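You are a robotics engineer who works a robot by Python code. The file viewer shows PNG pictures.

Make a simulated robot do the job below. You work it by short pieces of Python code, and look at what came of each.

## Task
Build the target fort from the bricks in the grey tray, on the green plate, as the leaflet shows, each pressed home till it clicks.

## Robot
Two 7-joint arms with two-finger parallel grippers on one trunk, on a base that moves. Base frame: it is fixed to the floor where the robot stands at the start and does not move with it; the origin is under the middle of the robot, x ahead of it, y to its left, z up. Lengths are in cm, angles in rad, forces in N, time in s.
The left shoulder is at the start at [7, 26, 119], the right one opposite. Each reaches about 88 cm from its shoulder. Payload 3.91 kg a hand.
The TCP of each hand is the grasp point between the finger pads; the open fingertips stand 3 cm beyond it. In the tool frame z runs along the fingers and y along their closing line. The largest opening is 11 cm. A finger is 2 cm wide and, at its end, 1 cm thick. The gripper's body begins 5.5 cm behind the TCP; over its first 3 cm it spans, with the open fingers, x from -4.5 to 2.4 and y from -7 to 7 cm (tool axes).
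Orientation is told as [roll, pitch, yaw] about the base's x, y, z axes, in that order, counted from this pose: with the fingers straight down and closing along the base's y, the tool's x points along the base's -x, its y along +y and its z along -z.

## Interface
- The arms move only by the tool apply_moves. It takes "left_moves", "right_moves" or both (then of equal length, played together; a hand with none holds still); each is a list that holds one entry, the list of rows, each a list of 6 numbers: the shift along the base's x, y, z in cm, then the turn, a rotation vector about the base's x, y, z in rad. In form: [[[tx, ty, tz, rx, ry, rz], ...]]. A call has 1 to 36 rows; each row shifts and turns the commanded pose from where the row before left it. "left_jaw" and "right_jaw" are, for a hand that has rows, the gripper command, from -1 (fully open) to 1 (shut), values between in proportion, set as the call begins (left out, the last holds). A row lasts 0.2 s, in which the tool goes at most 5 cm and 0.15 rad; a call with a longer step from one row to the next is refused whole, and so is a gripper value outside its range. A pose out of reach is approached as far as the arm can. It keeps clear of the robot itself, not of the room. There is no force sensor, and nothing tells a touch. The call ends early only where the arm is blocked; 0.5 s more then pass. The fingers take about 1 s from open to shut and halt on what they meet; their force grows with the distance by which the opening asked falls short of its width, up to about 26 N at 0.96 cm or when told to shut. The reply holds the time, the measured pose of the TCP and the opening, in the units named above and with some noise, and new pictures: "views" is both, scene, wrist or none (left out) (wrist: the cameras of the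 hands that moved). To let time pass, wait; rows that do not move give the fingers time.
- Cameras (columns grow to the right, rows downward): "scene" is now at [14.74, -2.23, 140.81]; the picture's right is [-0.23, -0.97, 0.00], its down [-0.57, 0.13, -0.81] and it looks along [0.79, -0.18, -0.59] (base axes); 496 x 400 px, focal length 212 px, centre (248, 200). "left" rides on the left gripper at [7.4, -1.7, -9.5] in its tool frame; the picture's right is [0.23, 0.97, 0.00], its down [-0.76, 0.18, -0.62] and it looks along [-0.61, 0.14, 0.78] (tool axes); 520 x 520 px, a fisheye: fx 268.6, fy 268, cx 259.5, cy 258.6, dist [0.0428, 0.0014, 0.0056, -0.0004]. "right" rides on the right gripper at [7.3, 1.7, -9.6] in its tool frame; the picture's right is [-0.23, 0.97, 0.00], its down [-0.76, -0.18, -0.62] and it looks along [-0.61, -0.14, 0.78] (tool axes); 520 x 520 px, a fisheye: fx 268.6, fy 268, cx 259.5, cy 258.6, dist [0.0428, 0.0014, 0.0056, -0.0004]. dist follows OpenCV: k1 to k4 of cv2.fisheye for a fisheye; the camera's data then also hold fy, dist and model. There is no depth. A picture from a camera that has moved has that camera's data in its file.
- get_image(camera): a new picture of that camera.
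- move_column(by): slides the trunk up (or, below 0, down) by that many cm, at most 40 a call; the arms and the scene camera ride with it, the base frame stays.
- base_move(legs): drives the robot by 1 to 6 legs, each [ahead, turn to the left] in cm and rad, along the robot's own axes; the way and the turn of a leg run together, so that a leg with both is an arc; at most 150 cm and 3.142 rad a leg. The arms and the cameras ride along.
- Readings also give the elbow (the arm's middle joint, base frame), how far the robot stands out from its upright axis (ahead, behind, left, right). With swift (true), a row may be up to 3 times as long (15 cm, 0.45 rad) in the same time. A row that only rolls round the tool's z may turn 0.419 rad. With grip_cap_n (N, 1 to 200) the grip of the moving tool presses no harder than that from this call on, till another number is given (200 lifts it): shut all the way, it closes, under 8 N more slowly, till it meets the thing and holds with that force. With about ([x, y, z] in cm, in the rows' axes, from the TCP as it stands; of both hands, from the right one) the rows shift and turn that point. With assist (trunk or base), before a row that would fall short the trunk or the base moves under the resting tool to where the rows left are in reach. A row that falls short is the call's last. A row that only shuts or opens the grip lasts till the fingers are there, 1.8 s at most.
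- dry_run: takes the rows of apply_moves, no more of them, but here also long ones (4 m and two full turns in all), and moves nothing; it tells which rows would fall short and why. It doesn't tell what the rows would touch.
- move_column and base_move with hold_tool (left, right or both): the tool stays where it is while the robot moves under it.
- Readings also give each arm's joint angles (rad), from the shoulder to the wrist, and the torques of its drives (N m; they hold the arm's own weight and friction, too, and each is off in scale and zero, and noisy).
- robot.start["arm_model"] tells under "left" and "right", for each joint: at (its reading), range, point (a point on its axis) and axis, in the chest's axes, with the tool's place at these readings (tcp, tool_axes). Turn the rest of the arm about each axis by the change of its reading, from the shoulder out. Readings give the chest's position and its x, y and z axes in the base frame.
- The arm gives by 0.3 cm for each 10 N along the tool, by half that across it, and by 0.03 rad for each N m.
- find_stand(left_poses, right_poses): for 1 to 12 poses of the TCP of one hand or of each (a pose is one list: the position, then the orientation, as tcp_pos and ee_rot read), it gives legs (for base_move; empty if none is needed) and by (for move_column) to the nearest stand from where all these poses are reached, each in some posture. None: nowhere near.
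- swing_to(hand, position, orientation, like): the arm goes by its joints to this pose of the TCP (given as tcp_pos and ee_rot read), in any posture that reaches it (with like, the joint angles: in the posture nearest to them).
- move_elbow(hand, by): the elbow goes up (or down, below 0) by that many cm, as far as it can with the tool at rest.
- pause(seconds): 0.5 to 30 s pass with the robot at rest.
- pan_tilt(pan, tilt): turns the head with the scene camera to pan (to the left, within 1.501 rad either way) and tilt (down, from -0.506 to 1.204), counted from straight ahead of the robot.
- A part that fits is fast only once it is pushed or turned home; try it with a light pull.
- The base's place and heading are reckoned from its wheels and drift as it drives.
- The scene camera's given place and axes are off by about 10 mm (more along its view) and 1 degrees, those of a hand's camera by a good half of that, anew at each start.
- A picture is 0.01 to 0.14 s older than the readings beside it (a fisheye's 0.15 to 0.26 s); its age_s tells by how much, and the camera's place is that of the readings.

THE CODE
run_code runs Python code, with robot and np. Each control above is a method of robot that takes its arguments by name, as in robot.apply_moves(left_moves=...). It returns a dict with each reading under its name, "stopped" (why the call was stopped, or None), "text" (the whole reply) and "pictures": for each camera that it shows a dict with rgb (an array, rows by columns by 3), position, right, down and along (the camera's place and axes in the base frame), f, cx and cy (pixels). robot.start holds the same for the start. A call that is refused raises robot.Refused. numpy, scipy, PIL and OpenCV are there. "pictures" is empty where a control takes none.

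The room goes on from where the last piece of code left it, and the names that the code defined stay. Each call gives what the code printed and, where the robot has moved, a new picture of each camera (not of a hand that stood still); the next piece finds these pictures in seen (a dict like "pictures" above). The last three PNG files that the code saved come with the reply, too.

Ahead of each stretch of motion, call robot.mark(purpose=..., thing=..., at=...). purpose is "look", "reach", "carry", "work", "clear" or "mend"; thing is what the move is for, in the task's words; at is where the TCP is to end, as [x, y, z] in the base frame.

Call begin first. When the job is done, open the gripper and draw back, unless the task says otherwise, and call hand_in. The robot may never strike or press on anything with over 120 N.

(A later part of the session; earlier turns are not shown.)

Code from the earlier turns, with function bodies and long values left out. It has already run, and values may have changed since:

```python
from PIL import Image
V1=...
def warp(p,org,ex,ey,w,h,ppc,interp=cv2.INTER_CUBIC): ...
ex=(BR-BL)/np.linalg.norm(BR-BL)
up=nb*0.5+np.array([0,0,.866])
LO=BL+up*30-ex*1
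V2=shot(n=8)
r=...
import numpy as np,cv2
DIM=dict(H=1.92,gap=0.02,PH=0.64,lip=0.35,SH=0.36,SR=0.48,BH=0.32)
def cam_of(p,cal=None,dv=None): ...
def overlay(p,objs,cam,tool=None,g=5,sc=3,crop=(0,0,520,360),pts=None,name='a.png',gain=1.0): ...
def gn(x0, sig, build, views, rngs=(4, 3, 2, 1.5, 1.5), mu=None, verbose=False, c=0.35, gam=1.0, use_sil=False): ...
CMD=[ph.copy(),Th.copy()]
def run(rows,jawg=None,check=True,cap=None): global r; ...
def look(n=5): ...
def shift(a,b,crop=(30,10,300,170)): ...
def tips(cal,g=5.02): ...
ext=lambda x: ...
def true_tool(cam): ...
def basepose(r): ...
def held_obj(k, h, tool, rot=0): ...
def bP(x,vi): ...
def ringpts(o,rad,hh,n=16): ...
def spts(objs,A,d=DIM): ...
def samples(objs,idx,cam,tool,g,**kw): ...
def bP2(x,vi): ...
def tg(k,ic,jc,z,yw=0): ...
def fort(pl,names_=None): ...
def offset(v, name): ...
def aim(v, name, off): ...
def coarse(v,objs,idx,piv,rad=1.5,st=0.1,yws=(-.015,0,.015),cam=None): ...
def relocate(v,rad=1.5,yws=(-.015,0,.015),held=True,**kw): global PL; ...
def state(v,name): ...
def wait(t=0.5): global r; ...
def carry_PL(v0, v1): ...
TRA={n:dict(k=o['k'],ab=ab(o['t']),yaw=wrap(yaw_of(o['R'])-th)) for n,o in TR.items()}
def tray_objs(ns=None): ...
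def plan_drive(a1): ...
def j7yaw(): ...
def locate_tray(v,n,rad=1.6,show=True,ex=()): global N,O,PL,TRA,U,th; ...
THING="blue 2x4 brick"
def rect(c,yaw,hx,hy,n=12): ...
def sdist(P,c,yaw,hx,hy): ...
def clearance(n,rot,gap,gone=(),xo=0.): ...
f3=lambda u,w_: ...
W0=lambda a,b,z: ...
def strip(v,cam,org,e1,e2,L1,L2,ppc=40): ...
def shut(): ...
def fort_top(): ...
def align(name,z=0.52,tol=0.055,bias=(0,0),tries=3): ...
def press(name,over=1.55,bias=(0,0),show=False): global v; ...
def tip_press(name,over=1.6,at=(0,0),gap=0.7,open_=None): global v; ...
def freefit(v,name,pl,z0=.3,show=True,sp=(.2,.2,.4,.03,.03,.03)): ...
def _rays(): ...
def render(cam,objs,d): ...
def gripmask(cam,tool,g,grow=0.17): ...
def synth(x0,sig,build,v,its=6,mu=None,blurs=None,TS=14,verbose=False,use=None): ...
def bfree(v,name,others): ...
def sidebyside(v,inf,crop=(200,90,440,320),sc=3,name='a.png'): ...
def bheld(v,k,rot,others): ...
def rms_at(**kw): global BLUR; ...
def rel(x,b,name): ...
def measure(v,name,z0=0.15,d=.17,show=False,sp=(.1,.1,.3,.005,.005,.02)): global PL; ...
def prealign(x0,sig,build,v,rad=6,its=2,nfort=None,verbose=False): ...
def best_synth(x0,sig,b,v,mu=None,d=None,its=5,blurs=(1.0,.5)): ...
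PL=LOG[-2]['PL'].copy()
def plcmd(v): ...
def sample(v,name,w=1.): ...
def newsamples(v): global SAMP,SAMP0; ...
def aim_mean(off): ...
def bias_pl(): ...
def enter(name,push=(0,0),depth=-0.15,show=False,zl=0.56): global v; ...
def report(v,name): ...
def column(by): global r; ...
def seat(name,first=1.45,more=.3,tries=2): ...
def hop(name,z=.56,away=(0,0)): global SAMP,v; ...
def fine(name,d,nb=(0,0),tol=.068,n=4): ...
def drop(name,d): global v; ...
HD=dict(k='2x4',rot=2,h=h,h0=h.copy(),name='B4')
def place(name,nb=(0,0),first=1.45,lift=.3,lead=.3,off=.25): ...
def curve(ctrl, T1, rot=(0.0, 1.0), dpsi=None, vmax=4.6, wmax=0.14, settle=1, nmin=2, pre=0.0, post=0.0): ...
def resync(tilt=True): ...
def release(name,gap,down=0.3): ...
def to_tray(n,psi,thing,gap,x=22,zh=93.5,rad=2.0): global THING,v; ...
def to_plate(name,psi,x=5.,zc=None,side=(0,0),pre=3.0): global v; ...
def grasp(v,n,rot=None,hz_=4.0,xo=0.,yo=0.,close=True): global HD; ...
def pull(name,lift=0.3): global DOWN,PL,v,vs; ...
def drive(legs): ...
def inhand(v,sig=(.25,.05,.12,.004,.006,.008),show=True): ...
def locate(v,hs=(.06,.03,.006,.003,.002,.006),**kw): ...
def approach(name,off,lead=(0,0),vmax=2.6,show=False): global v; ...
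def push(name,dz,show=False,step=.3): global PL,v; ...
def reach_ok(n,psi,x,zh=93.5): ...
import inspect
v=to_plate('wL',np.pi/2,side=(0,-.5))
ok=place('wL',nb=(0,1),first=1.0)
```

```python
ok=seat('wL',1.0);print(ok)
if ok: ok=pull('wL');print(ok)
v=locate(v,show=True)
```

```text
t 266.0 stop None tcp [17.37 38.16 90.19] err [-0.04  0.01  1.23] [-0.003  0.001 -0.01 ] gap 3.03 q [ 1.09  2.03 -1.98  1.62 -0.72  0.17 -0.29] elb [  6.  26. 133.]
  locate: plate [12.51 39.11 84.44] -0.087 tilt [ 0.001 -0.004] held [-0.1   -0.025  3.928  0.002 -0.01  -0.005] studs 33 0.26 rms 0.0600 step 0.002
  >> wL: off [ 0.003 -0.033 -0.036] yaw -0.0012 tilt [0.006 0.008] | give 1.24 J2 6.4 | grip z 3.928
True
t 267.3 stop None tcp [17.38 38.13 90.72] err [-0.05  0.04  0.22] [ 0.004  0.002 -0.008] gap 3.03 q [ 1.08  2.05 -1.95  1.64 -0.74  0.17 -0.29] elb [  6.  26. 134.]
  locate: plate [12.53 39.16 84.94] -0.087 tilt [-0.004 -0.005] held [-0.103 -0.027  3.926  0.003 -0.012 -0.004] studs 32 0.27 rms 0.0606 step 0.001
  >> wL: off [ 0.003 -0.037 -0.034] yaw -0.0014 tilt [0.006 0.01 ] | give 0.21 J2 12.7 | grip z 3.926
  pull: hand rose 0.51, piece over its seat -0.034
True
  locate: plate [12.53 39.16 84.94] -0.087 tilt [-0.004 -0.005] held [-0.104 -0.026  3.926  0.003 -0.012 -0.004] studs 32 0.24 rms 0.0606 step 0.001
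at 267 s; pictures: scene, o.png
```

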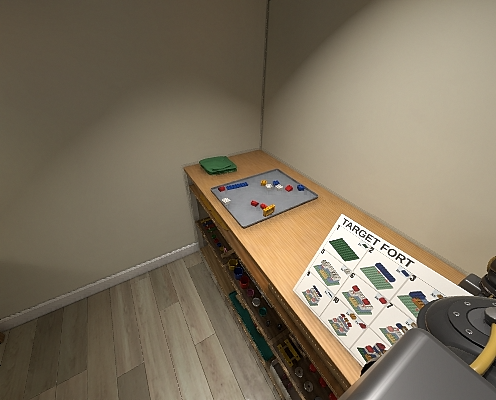

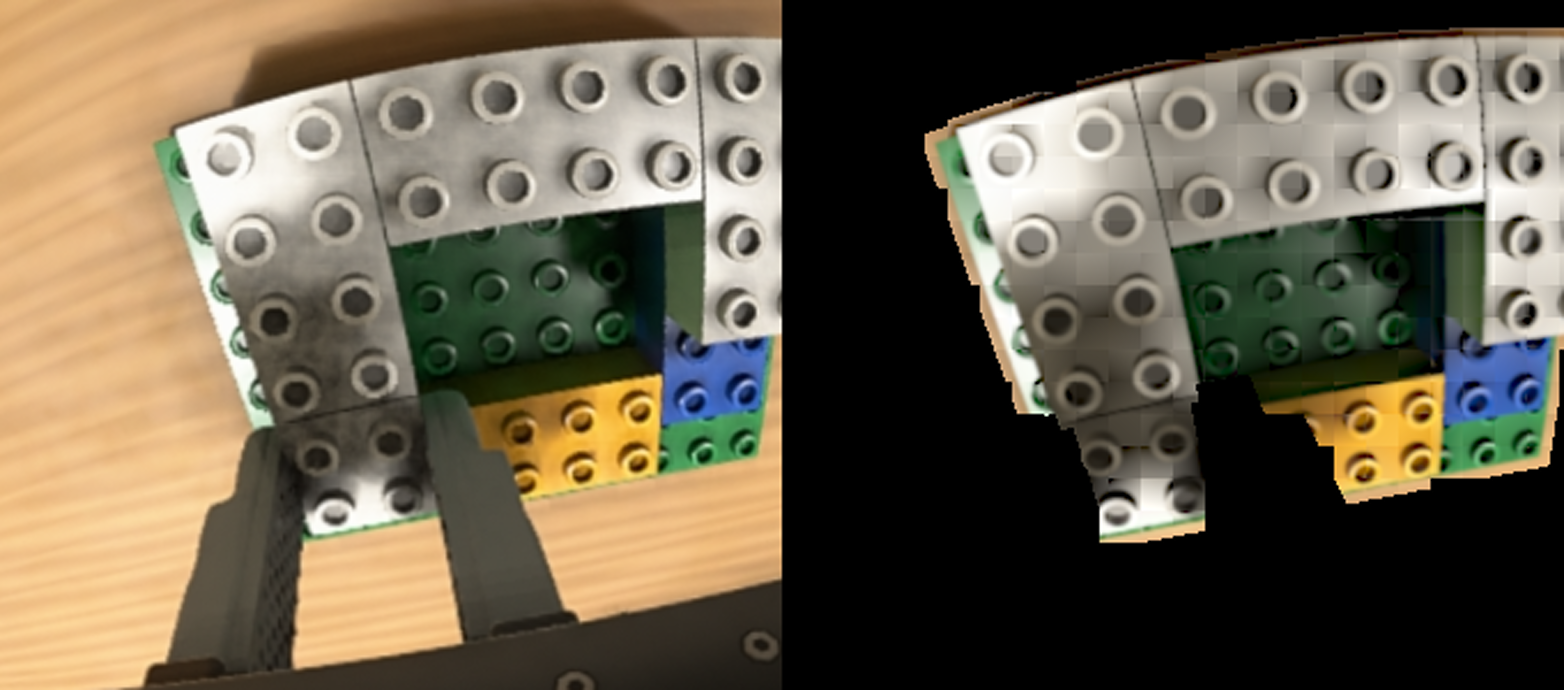

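```python
PL[2]=84.42
print(DOWN)
for n in ['w2','w3','w4']:
    for rot in (0,1):
        print(n,rot,np.degrees(TRA[n]['yaw']).round(0),[clearance(n,rot,g) for g in (3.8,4.0,4.4)])
for x in (30,33,36): print(x,reach_ok('w2',np.radians(97),x))
```

```text
0.4574615584683002
w2 0 -173.0 [(-1.19, 'rim'), (-1.29, 'rim'), (-1.49, 'rim')]
w2 1 -173.0 [(0.46, 'rim'), (0.44, 'rim'), (0.42, 'rim')]
w3 0 168.0 [(0.38, 'w4'), (0.29, 'w4'), (0.12, 'w4')]
w3 1 168.0 [(0.04, 'o'), (-0.06, 'o'), (-0.26, 'o')]
w4 0 179.0 [(0.63, 'w3'), (0.56, 'w3'), (0.47, 'w3')]
w4 1 179.0 [(0.05, 'b1'), (-0.05, 'b1'), (-0.24, 'b1')]
30 every row is in reach
33 every row is in reach
36 every row is in reach
at 267 s; pictures: scene
```

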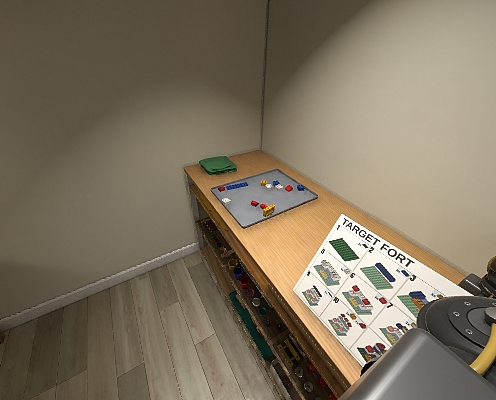

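```python
release('wL',4.2,down=DOWN)
v=to_tray('w2',np.radians(97),"white 2x2 brick",4.2,x=33)
print(TRA['w2'],clearance('w2',1,4.2))
```

```text
t 267.9 stop None tcp [17.25 38.09 90.15] err [-0.18 -0.01  0.11] [ 0.001  0.005 -0.008] gap 3.03 q [ 1.08  2.04 -1.97  1.63 -0.73  0.17 -0.29] elb [  6.  26. 134.]
t 268.7 stop None tcp [17.27 38.05 90.2 ] err [-0.19  0.04  0.16] [ 0.002  0.004 -0.008] gap 4.15 q [ 1.08  2.04 -1.97  1.63 -0.73  0.17 -0.29] elb [  6.  26. 134.]
column t 269.5 None chest 127.73 -> 129.84 [-80.8, 13.2] tcp [17.36 38.16 92.44] err [ 0.14 -0.04  0.28]
t 271.1 stop None tcp [36.27 35.92 93.66] err [ 0.16 -0.08  0.16] [-0.002  0.001  0.001] gap 4.15 q [ 1.04  1.73 -1.54  1.58 -1.07  0.08 -0.26] elb [ 17.  29. 131.]
drive t 274.7 None base [ 72.937 -35.006  -0.007] tcp [96.79 36.07 93.76] err [ 0.18 -0.15  0.26] [-0.002  0.001  0.004]
t 276.9 stop None tcp [105.42   8.25  93.65] err [-0.05 -0.21  0.15] [-0.002  0.001  0.   ] gap 4.15 q [ 1.23  1.3  -1.55  2.26 -1.39 -0.27  0.81] elb [ 92.  27. 125.]
tray: coarse 0.50/0.40 shift [-0.16   0.076 -0.032  0.002] tilt [ 0.0019 -0.0003] own [ 0.017  0.013 -0.002] max other [0.029 0.02  0.006] n 442 med 0.22 inl 0.80 base [ 73.077 -34.899  -0.009]
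{'k': '2x2', 'ab': array([105.5943,   8.1085,  84.1185]), 'yaw': np.float64(-3.018980757112829)} (0.44, 'rim')
at 277 s; pictures: scene, right, left, o.png
```

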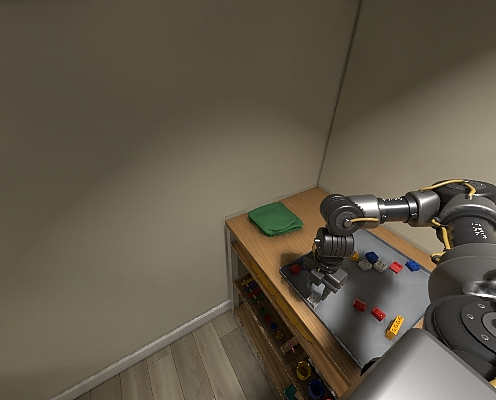

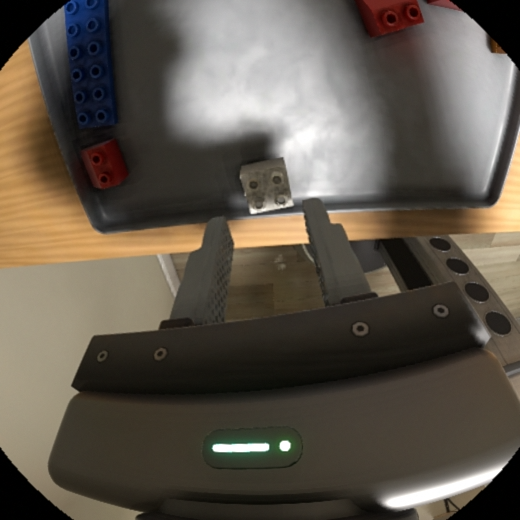

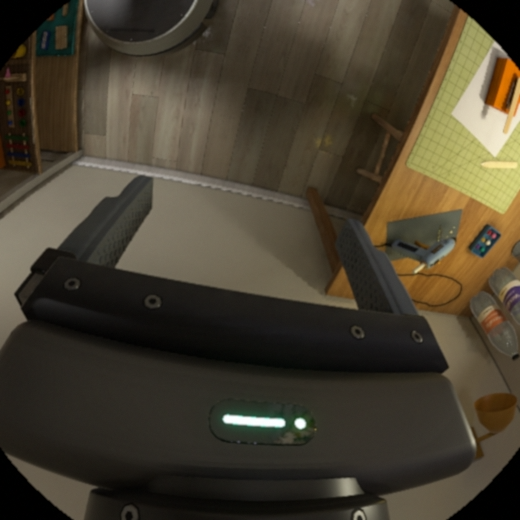

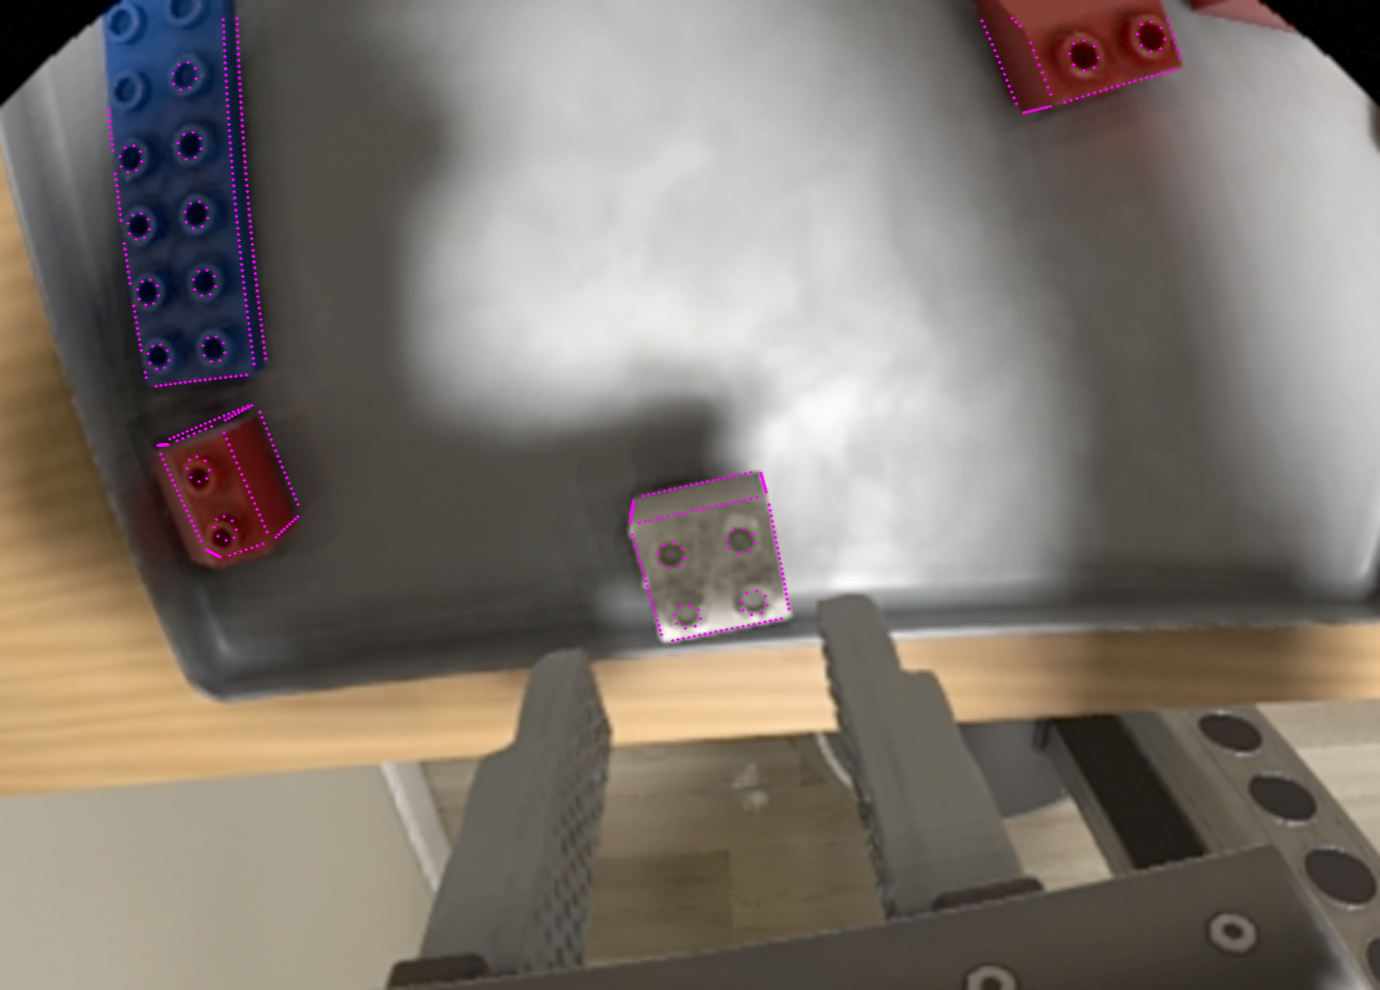

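```python
vr1=v
v=grasp(v,'w2',1,xo=-0.1)
```

```text
grasp shift [-0.15 -0.07 -5.6 ] turn -0.0 rot 1
t 278.1 stop None tcp [105.37   8.25  87.87] err [-0.09 -0.09 -0.03] [-0.003  0.002  0.001] gap 4.15 q [ 1.08  1.26 -1.59  2.14 -1.23 -0.38  0.7 ] elb [ 92.  26. 123.]
t 279.1 stop None tcp [105.4    8.29  87.87] err [-0.04 -0.1  -0.03] [-0.003  0.     0.   ] gap 3.0 q [ 1.08  1.26 -1.59  2.14 -1.23 -0.38  0.69] elb [ 92.  26. 123.]
in hand: edges [-0.188 -0.021  3.865 -0.     0.001 -0.   ] sd z 0.046 n 132 med 0.15 inl 0.89 | render [-0.22  -0.029  3.917 -0.001 -0.01   0.002] rms 0.053 gap 3.0
at 279 s; pictures: scene, right, h.png
```

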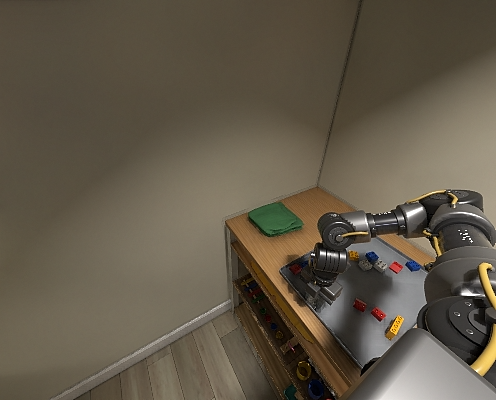

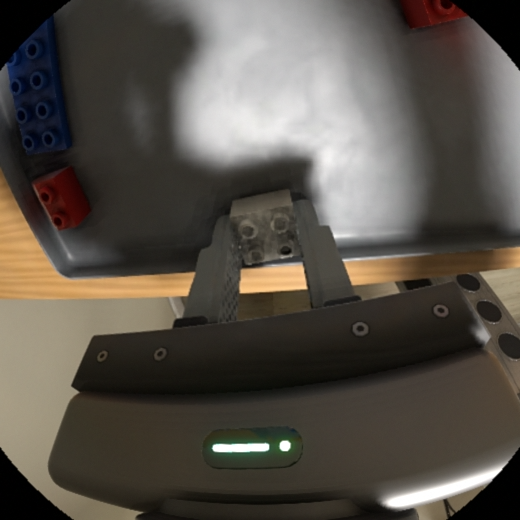

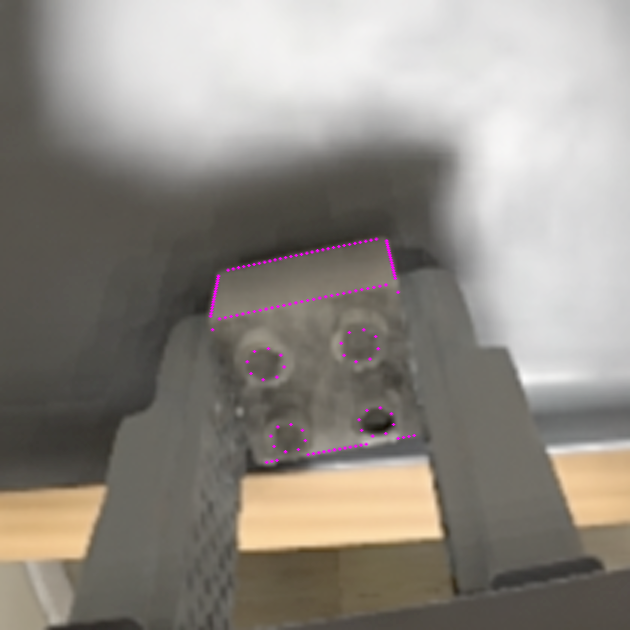

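```python
def inhand(v,sig=(.25,.05,.12,.004,.006,.008),show=True,zr=None):
    cam=cam_of(v);tool=true_tool(cam)
    def b(x,vi): return cam,[held_obj(HD['k'],x,tool,HD['rot'])],[0],DIM,tool,v['g']+.1
    if zr is not None: HD['h0'][2]=zr;HD['h'][2]=zr
    x,inf=gn(HD['h'],sig,b,[v],rngs=(5,4,3,2,1.5,1.2),mu=HD['h0'])
    z0=HD['h0'][2]+.02;w=.04**2/(.04**2+(.9*inf['sd'][2])**2);z=w*x[2]+(1-w)*z0 if abs(x[2]-z0)<.25 else x[2]
    y=x.copy();y[0]-=.55*(z-x[2]);y[2]=z;y[3:5]=[0,-.011]
    x2,i2=synth(y,(.1,.05,.01,.003,.003,.008),b,v,its=3,mu=y);HD['h']=x2.copy();HD['h0']=np.r_[x2[:2],z,0,-.011,x2[5]]
    print('in hand: by readings',zr,'edges',x.round(3),'sd z %.3f'%inf['sd'][2],'n',inf['n'],'med %.2f inl %.2f'%(inf['med'],inf['inl']),'| render',x2.round(3),'rms %.3f'%i2['rms'],'gap',v['g'])
    if show: overlay(v,b(x2,0)[1],cam,tool,v['g']+.1,3,(160,90,370,320),name='h.png',gain=1.5)
def shut(vh=None):
    z1=r['right_tcp_pos'][2]
    run([[0.]*6],jawg=0,check=False);v=look()
    zr=None if vh is None else round(float(vh['tool'][0][2]-vh['obj']['t'][2]+.5*(z1+v['read'][0][2])-vh['read'][0][2]),3)
    inhand(v,zr=zr);return v
src=inspect.getsource(grasp).replace("return shut()","return shut(v)");exec(src);GRASP_SRC=src
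inhand(v,zr=3.815,show=False)
def drop(name,d):
    global v
    robot.mark(purpose="work",thing=THING,at=[float(x) for x in CMD[0]-[0,0,d[2]]])
    column(-(d[2]+.03));v=locate(look());d=report(v,name);return d,((d[2]<.345 and np.abs(d[:2]).max()<.07) or (d[2]<.27 and np.abs(d[:2]).max()<.1))
v=to_plate('wR',np.pi/2,side=(0,-.5))
```

```text
in hand: by readings 3.815 edges [-0.182 -0.022  3.833  0.    -0.009  0.002] sd z 0.045 n 134 med 0.18 inl 0.87 | render [-0.174 -0.019  3.833 -0.001 -0.012  0.002] rms 0.052 gap 3.0
t 282.0 stop None tcp [77.24 36.94 94.68] err [0.12 0.14 0.01] [-0.004 -0.001 -0.   ] gap 3.0 q [ 1.09  2.12 -1.89  1.73 -0.81  0.13 -0.28] elb [ 64.  25. 137.]
drive t 286.0 None base [  3.108 -35.25    0.016] tcp [ 8.16 36.85 94.54] err [-0.4  -0.69 -0.13] [-0.005  0.001 -0.009]
t 286.5 tcp [ 8.1  36.86 94.54] err [-0.45 -0.73 -0.13]
coarse [0.4 0.4] -0.015 score 0.79 next 0.56
  locate: plate [13.09 39.03 84.41] -0.091 tilt [-0.002 -0.004] held [-0.181 -0.021  3.838 -0.001 -0.01   0.002] studs 35 0.26 rms 0.0530 step 0.001
  offset [ 0.281 -0.373  4.5  ] yaw 0.0033 tilt [-0.0009  0.0042] | cmd-true z 0.01 torq [-4.38, 11.46, 5.54, -1.29, -0.18, -0.17, 0.02]
at 287 s; pictures: scene, right, left, o.png
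```

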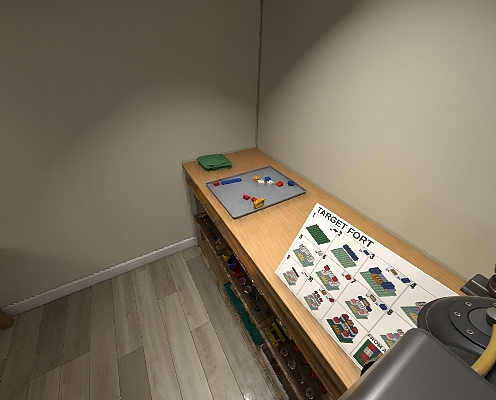

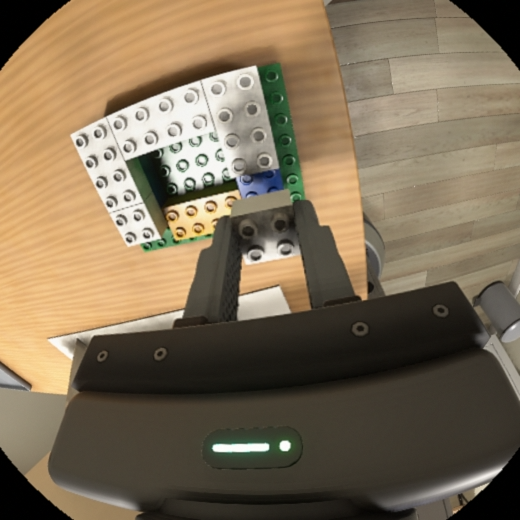

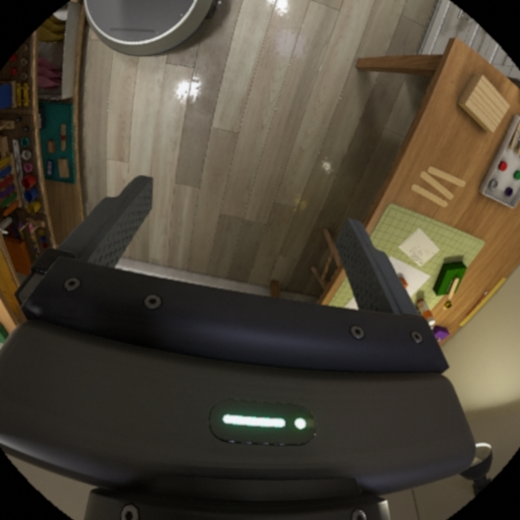

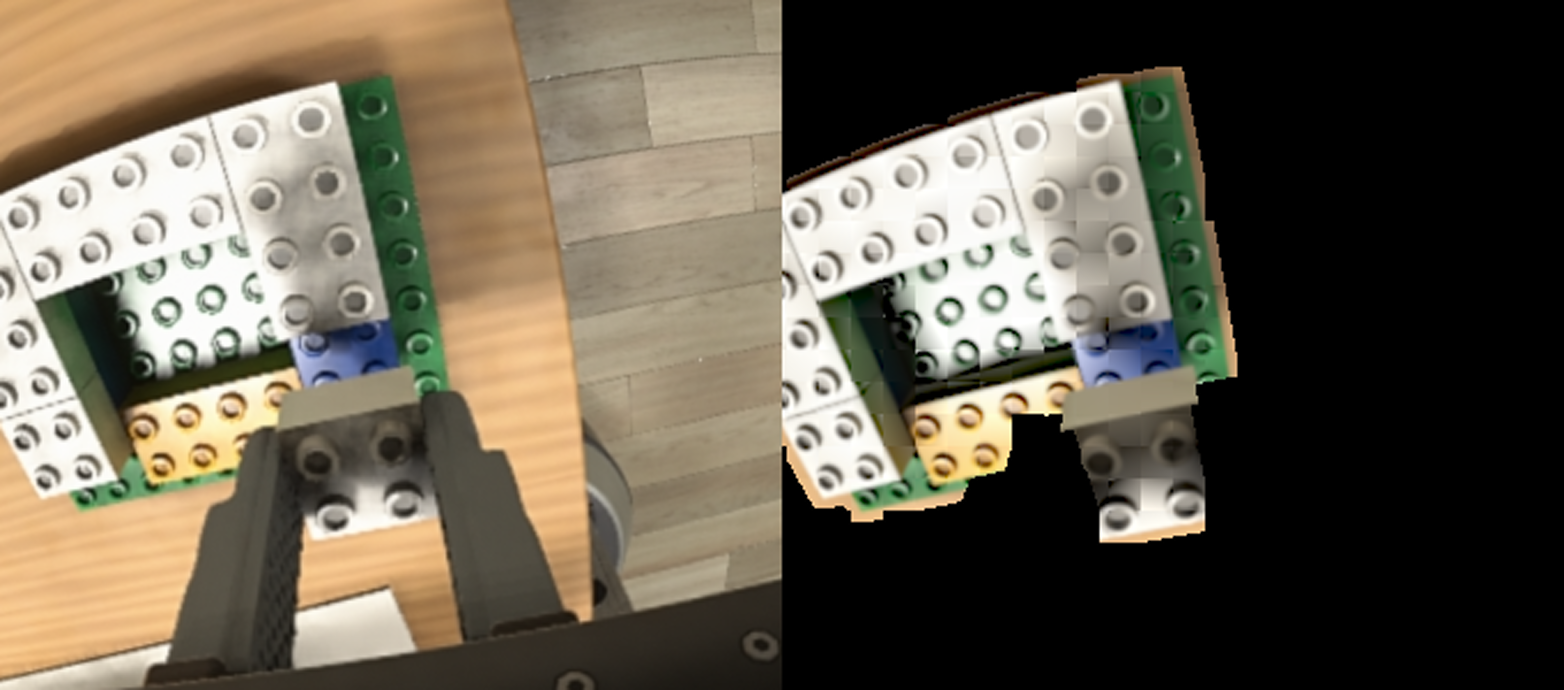

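```python
ok=place('wR',nb=(0,1),first=1.0);print(ok)
```

```text
samples [([-0.281, 0.373, -4.5], -0.0033)]
t 287.7 stop None tcp [ 8.53 37.08 90.93] err [ 0.17 -0.01  0.04] [-0.003 -0.002 -0.008] gap 3.0 q [ 1.14  2.05 -2.03  1.68 -0.71  0.11 -0.28] elb [ -3.  26. 135.]
  locate: plate [13.04 39.05 84.38] -0.089 tilt [-0.001 -0.002] held [-0.174 -0.022  3.833 -0.    -0.012  0.002] studs 34 0.24 rms 0.0531 step 0.000
  samples [([-0.281, 0.373, -4.5], -0.0033), ([-0.231, 0.373, -4.496], -0.0059)]
  >> wR: off [-0.05  -0.25   0.747] yaw 0.0026 tilt [-0.001  0.008] | give -0.00 J2 10.6 | grip z 3.833
t 288.3 stop None tcp [ 8.25 37.26 90.8 ] err [-0.04 -0.1   0.1 ] [-0.003 -0.002 -0.006] gap 3.0 q [ 1.14  2.05 -2.04  1.67 -0.71  0.12 -0.28] elb [ -3.  26. 135.]
  locate: plate [13.14 38.9  84.31] -0.089 tilt [-0.002 -0.004] held [-0.174 -0.024  3.832  0.    -0.012  0.001] studs 33 0.22 rms 0.0552 step 0.000
  samples [([-0.281, 0.373, -4.5], -0.0033), ([-0.231, 0.373, -4.496], -0.0059), ([-0.247, 0.378, -4.559], -0.0082)]
  >> wR: off [-0.001 -0.02   0.622] yaw 0.0032 tilt [-0.001  0.007] | give 0.03 J2 9.8 | grip z 3.832
column t 289.1 None chest 129.74 -> 129.11 [-80.0, 14.0] tcp [ 8.33 37.25 90.22] err [ 0.02 -0.05  0.17]
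  locate: plate [13.14 39.12 84.28] -0.09 tilt [-0.001 -0.   ] held [-0.175 -0.024  3.833 -0.    -0.012  0.001] studs 30 0.22 rms 0.0536 step 0.000
  >> wR: off [ 0.029 -0.04   0.214] yaw 0.0022 tilt [-0.001  0.005] | give 0.17 J2 8.6 | grip z 3.833
t 290.3 stop None tcp [ 8.45 37.33 90.05] err [ 0.16 -0.04  1.  ] [-0.006 -0.002 -0.007] gap 3.0 q [ 1.16  2.04 -2.05  1.65 -0.71  0.12 -0.28] elb [ -3.  26. 134.]
  locate: plate [13.11 39.06 84.51] -0.088 tilt [-0.003 -0.004] held [-0.126 -0.02   3.775 -0.001 -0.01   0.002] studs 30 0.28 rms 0.0539 step 0.003
  >> wR: off [0.031 0.008 0.014] yaw 0.0007 tilt [0.001 0.001] | give 1.07 J2 4.7 | grip z 3.775
t 291.7 stop None tcp [ 8.53 37.37 90.44] err [ 0.25 -0.03  0.02] [-0.003  0.002 -0.004] gap 3.0 q [ 1.14  2.05 -2.02  1.67 -0.72  0.12 -0.28] elb [ -3.  26. 134.]
  locate: plate [13.17 39.21 84.65] -0.087 tilt [-0.005 -0.009] held [-0.132 -0.017  3.774 -0.001 -0.011  0.   ] studs 32 0.25 rms 0.0535 step 0.000
  >> wR: off [0.034 0.003 0.017] yaw 0.0022 tilt [0.001 0.002] | give -0.04 J2 10.2 | grip z 3.774
  pull: hand rose 0.26, piece over its seat 0.017
True
at 292 s; pictures: scene, right, left
```

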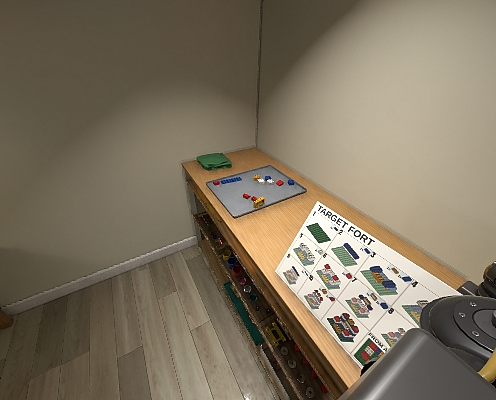

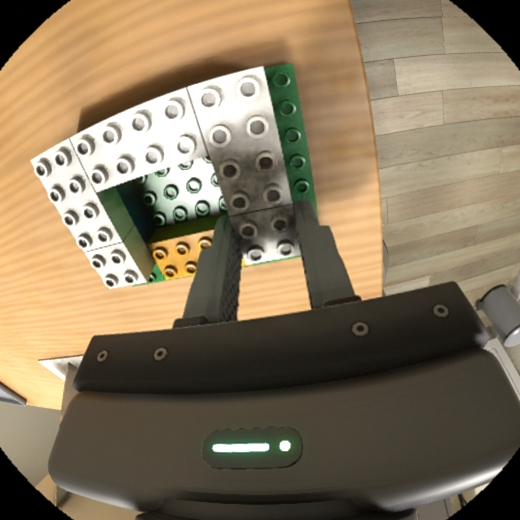

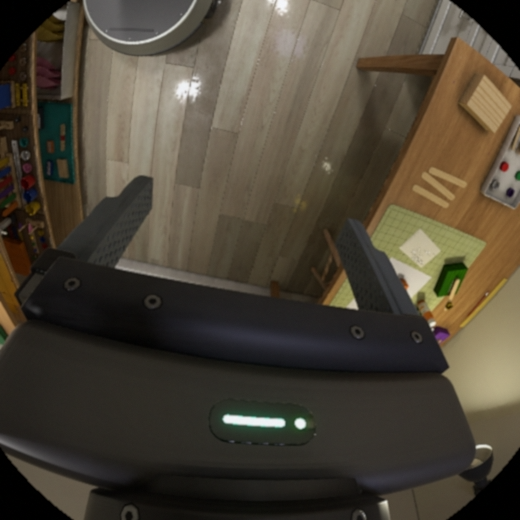

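```python
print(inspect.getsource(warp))
for nm,Vv in (('l1.png',V1),('l2.png',V2)):
    im=warp(Vv,LO,ex,-up,44,31,48)
    print(type(im),getattr(im,'shape',None))
    Image.fromarray(np.asarray(im).astype(np.uint8)).save(nm)
```

```text
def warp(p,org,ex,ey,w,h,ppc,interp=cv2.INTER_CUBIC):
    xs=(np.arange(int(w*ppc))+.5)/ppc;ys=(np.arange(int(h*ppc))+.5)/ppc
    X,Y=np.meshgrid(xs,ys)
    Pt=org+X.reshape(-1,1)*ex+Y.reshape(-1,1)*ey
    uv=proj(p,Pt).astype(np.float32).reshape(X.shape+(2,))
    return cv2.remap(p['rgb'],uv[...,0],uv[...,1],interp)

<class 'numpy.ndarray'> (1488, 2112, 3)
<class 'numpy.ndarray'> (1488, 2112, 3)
at 292 s; pictures: none, as the robot has not moved
```

```python
import os;print(os.getcwd())
for nm,Vv in (('l1.png',V1),('l2.png',V2)):
    im=warp(Vv,LO,ex,-up,44,31,32)
    Image.fromarray(im).save(nm)
```

```text
/workdir/runs/start0
at 292 s; pictures: l1.png, l2.png
```

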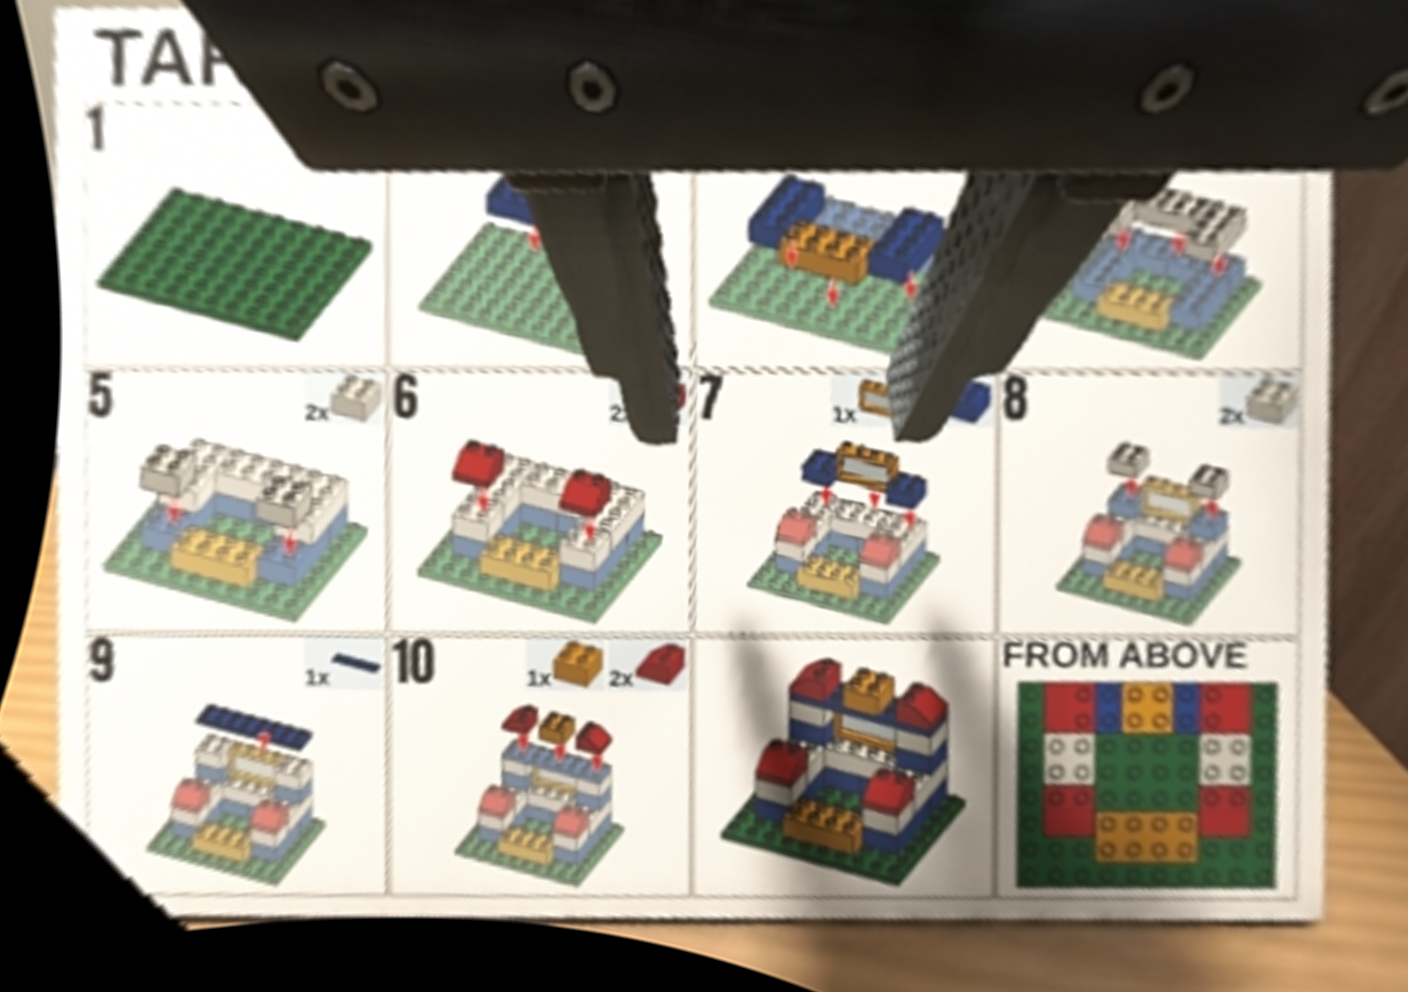

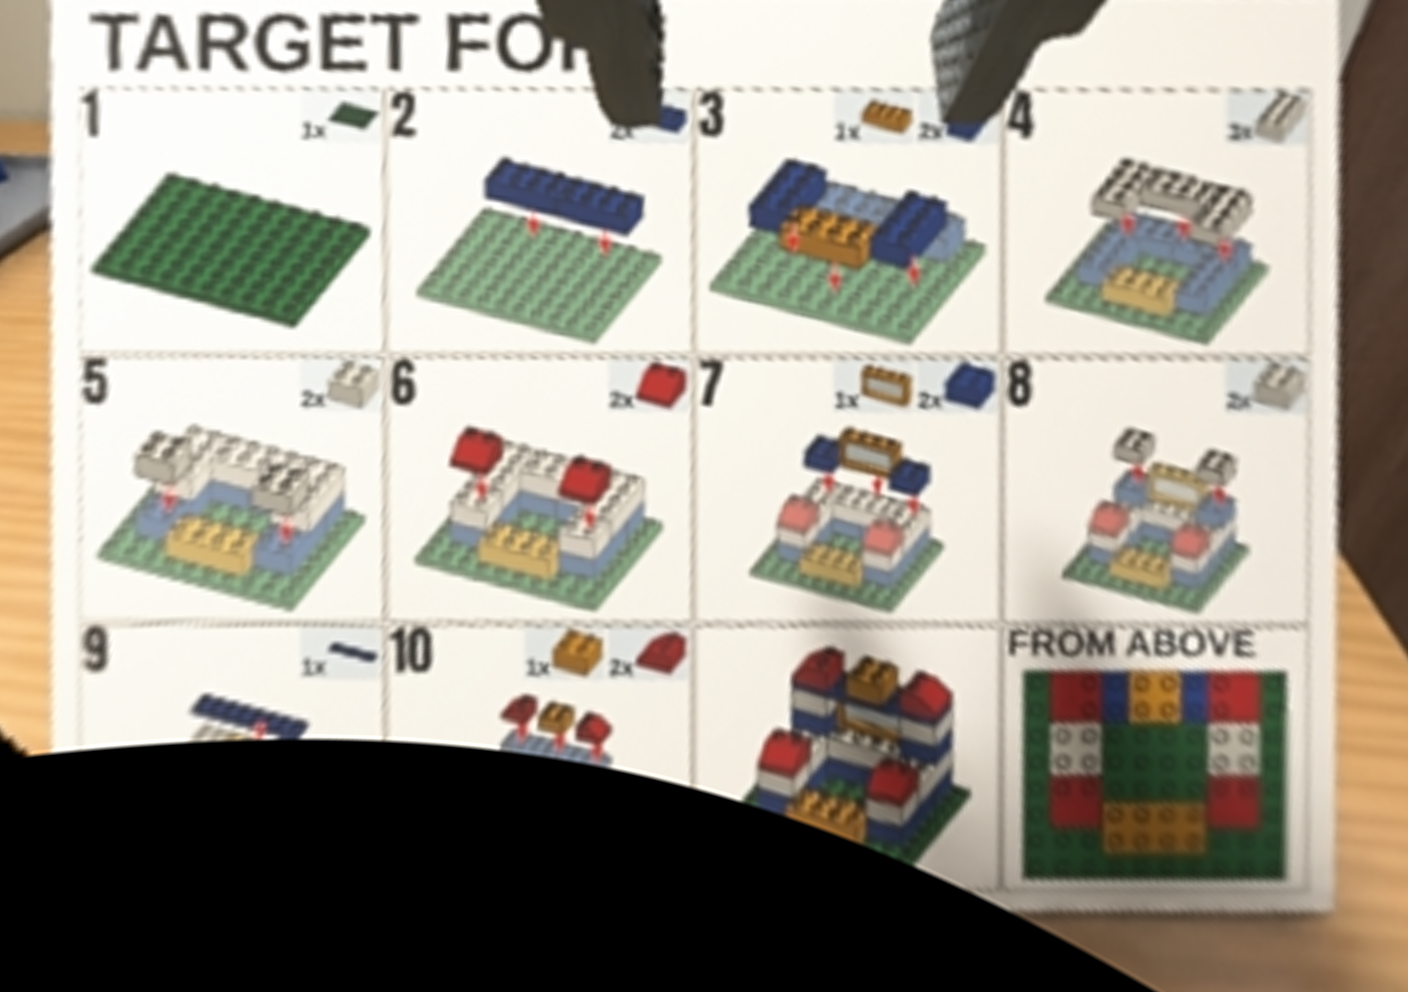

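```python
def crop(Vv,x0,y0,w,h,ppc=80): return warp(Vv,LO+ex*x0-up*y0,ex,-up,w,h,ppc)
a=np.hstack([crop(V1,22.5,13,8,7,90),crop(V1,32,13,8,7,90)]);b=np.hstack([crop(V1,3.5,21.2,8,7,90),crop(V1,22.3,20.5,8,7,90)])
Image.fromarray(np.vstack([a,b])).save('l1.png')
```

```text
at 292 s; pictures: l1.png
```

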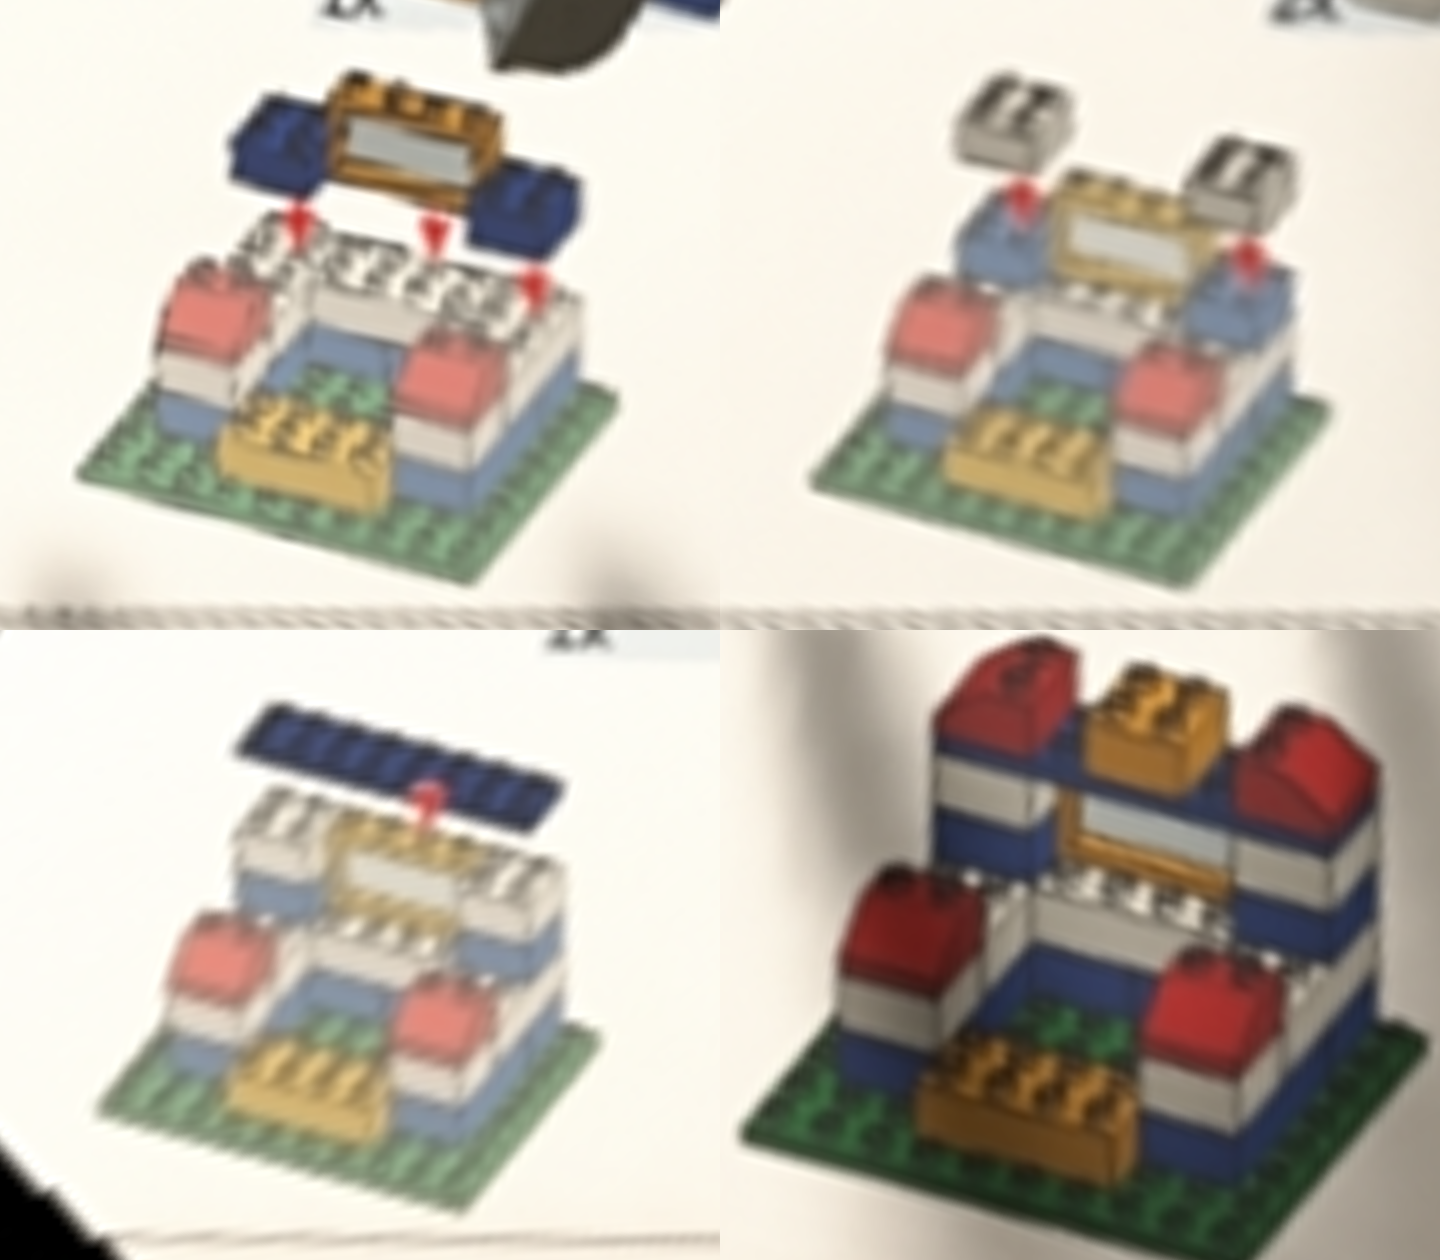

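```python
print(robot.start['arm_model']['right'] if False else [ (j.get('range')) for j in robot.start['arm_model']['right']['joints']] if 'joints' in robot.start['arm_model']['right'] else robot.start['arm_model']['right'])
for n in ['r4','r2','r3']:
    print(n,np.degrees(TRA[n]['yaw']).round(0),[clearance(n,0,g) for g in (3.8,4.0,4.4)])
print(reach_ok('r4',np.radians(90),22))
for x in (20,24,28,32): print(x,reach_ok('r2',np.radians(-68),x))
for x in (20,24,28,32): print(x,reach_ok('r3',np.radians(-88),x))
```

```text
{'at': [2.12581, 0.51243, -1.40883, 2.42339, -1.4591, 0.63862, -2.72306], 'range': [[-1.15192, 2.96706], [-0.40143, 2.56563], [-2.56563, 2.56563], [0.03491, 2.51327], [-1.46608, 1.46608], [-2.00713, 2.00713], [-3.00197, 3.00197]], 'point': [[6.99, -18.79, 0.01], [6.99, -26.03, 0.0], [15.39, -31.6, 5.22], [36.02, -41.92, 18.6], [30.34, -19.2, 18.42], [34.57, -17.31, 12.2], [34.57, -17.3, 6.7]], 'axis': [[0.0, -1.0, -0.0001], [0.5271, 0.0001, -0.8498], [0.7407, -0.4903, 0.4593], [-0.5874, -0.1406, 0.797], [0.733, 0.3249, 0.5976], [-0.4064, 0.9137, 0.0017], [0.0009, 0.0022, -1.0]], 'slides': [False, False, False, False, False, False, False], 'tcp': [34.58, -17.27, -6.8], 'tool_axes': [[-1.0, 0.0001, -0.0009], [0.0001, 1.0, 0.0022], [0.0009, 0.0022, -1.0]]}
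r4 90.0 [(1.8, 'w4'), (1.8, 'w4'), (1.8, 'w4')]
r2 -69.0 [(0.5, 'r3'), (0.4, 'r3'), (0.2, 'r3')]
r3 -89.0 [(0.77, 'win'), (0.67, 'win'), (0.47, 'win')]
every row is in reach
20 right hand would fall short: row 3, 4 (row 3: joint 5, 7 at its end (1 is at the shoulder); short by 1.8 cm and 0.0 rad; another posture of the arm re
24 right hand would fall short: row 3, 4 (row 3: joint 5, 7 at its end (1 is at the shoulder); short by 2.9 cm and 0.0 rad; another posture of the arm re
28 right hand would fall short: row 3, 4 (row 3: joint 7 at its end (1 is at the shoulder); short by 3.9 cm and 0.0 rad; another posture of the arm reach
32 right hand would fall short: row 3, 4 (row 3: joint 7 at its end (1 is at the shoulder); short by 5.1 cm and 0.0 rad; another posture of the arm reach
20 right hand would fall short: row 3, 4 (row 3: joint 5, 7 at its end (1 is at the shoulder); short by 7.9 cm and 0.0 rad; another posture of the arm re
24 right hand would fall short: row 3, 4 (row 3: joint 5, 7 at its end (1 is at the shoulder); short by 9.0 cm and 0.0 rad; another posture of the arm re
28 right hand would fall short: row 3, 4 (row 3: joint 5, 7 at its end (1 is at the shoulder); short by 9.7 cm and 0.0 rad; another posture of the arm re
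32 right hand would fall short: row 3, 4 (row 3: joint 5, 7 at its end (1 is at the shoulder); short by 10.8 cm and 0.0 rad; another posture of the arm r
at 292 s; pictures: scene
```

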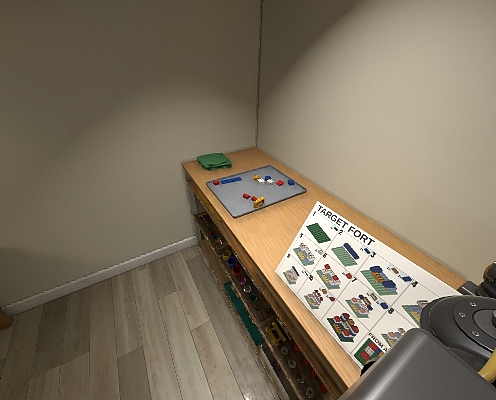

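```python
release('wR',4.3,down=DOWN)
v=to_tray('r4',np.radians(90),"red slope",4.3,x=22)
print(TRA['r4'])
```

```text
t 292.3 stop None tcp [ 8.56 37.18 90.14] err [0.16 0.14 0.05] [-0.004 -0.001 -0.005] gap 3.0 q [ 1.15  2.05 -2.04  1.66 -0.71  0.12 -0.28] elb [ -4.  26. 133.]
t 293.1 stop None tcp [ 8.56 37.18 90.14] err [0.16 0.14 0.05] [-0.004 -0.003 -0.012] gap 4.23 q [ 1.15  2.05 -2.04  1.66 -0.71  0.11 -0.27] elb [ -3.  26. 134.]
t 295.3 stop None tcp [27.34 43.83 93.4 ] err [-0.   -0.05 -0.1 ] [-0.002  0.002  0.004] gap 4.23 q [ 1.02  1.65 -1.52  1.17 -1.12  0.22 -0.45] elb [ 11.  29. 129.]
drive t 299.7 None base [ 76.596 -34.724  -0.01 ] tcp [98.76 44.46 93.4 ] err [-0.28  0.35 -0.1 ] [0.    0.003 0.01 ]
t 300.2 tcp [98.73 44.45 93.41] err [-0.03 -0.01 -0.09]
tray: coarse 0.72/0.45 shift [ 0.044  0.489 -0.131 -0.002] tilt [-0.0018 -0.0021] own [-0.025  0.019  0.006] max other [0.025 0.04  0.006] n 482 med 0.26 inl 0.71 base [ 76.132 -34.316  -0.007]
{'k': 'slope', 'ab': array([98.3854, 44.247 , 84.0193]), 'yaw': np.float64(1.5773285999723567)}
at 300 s; pictures: scene, right, left, o.png
```

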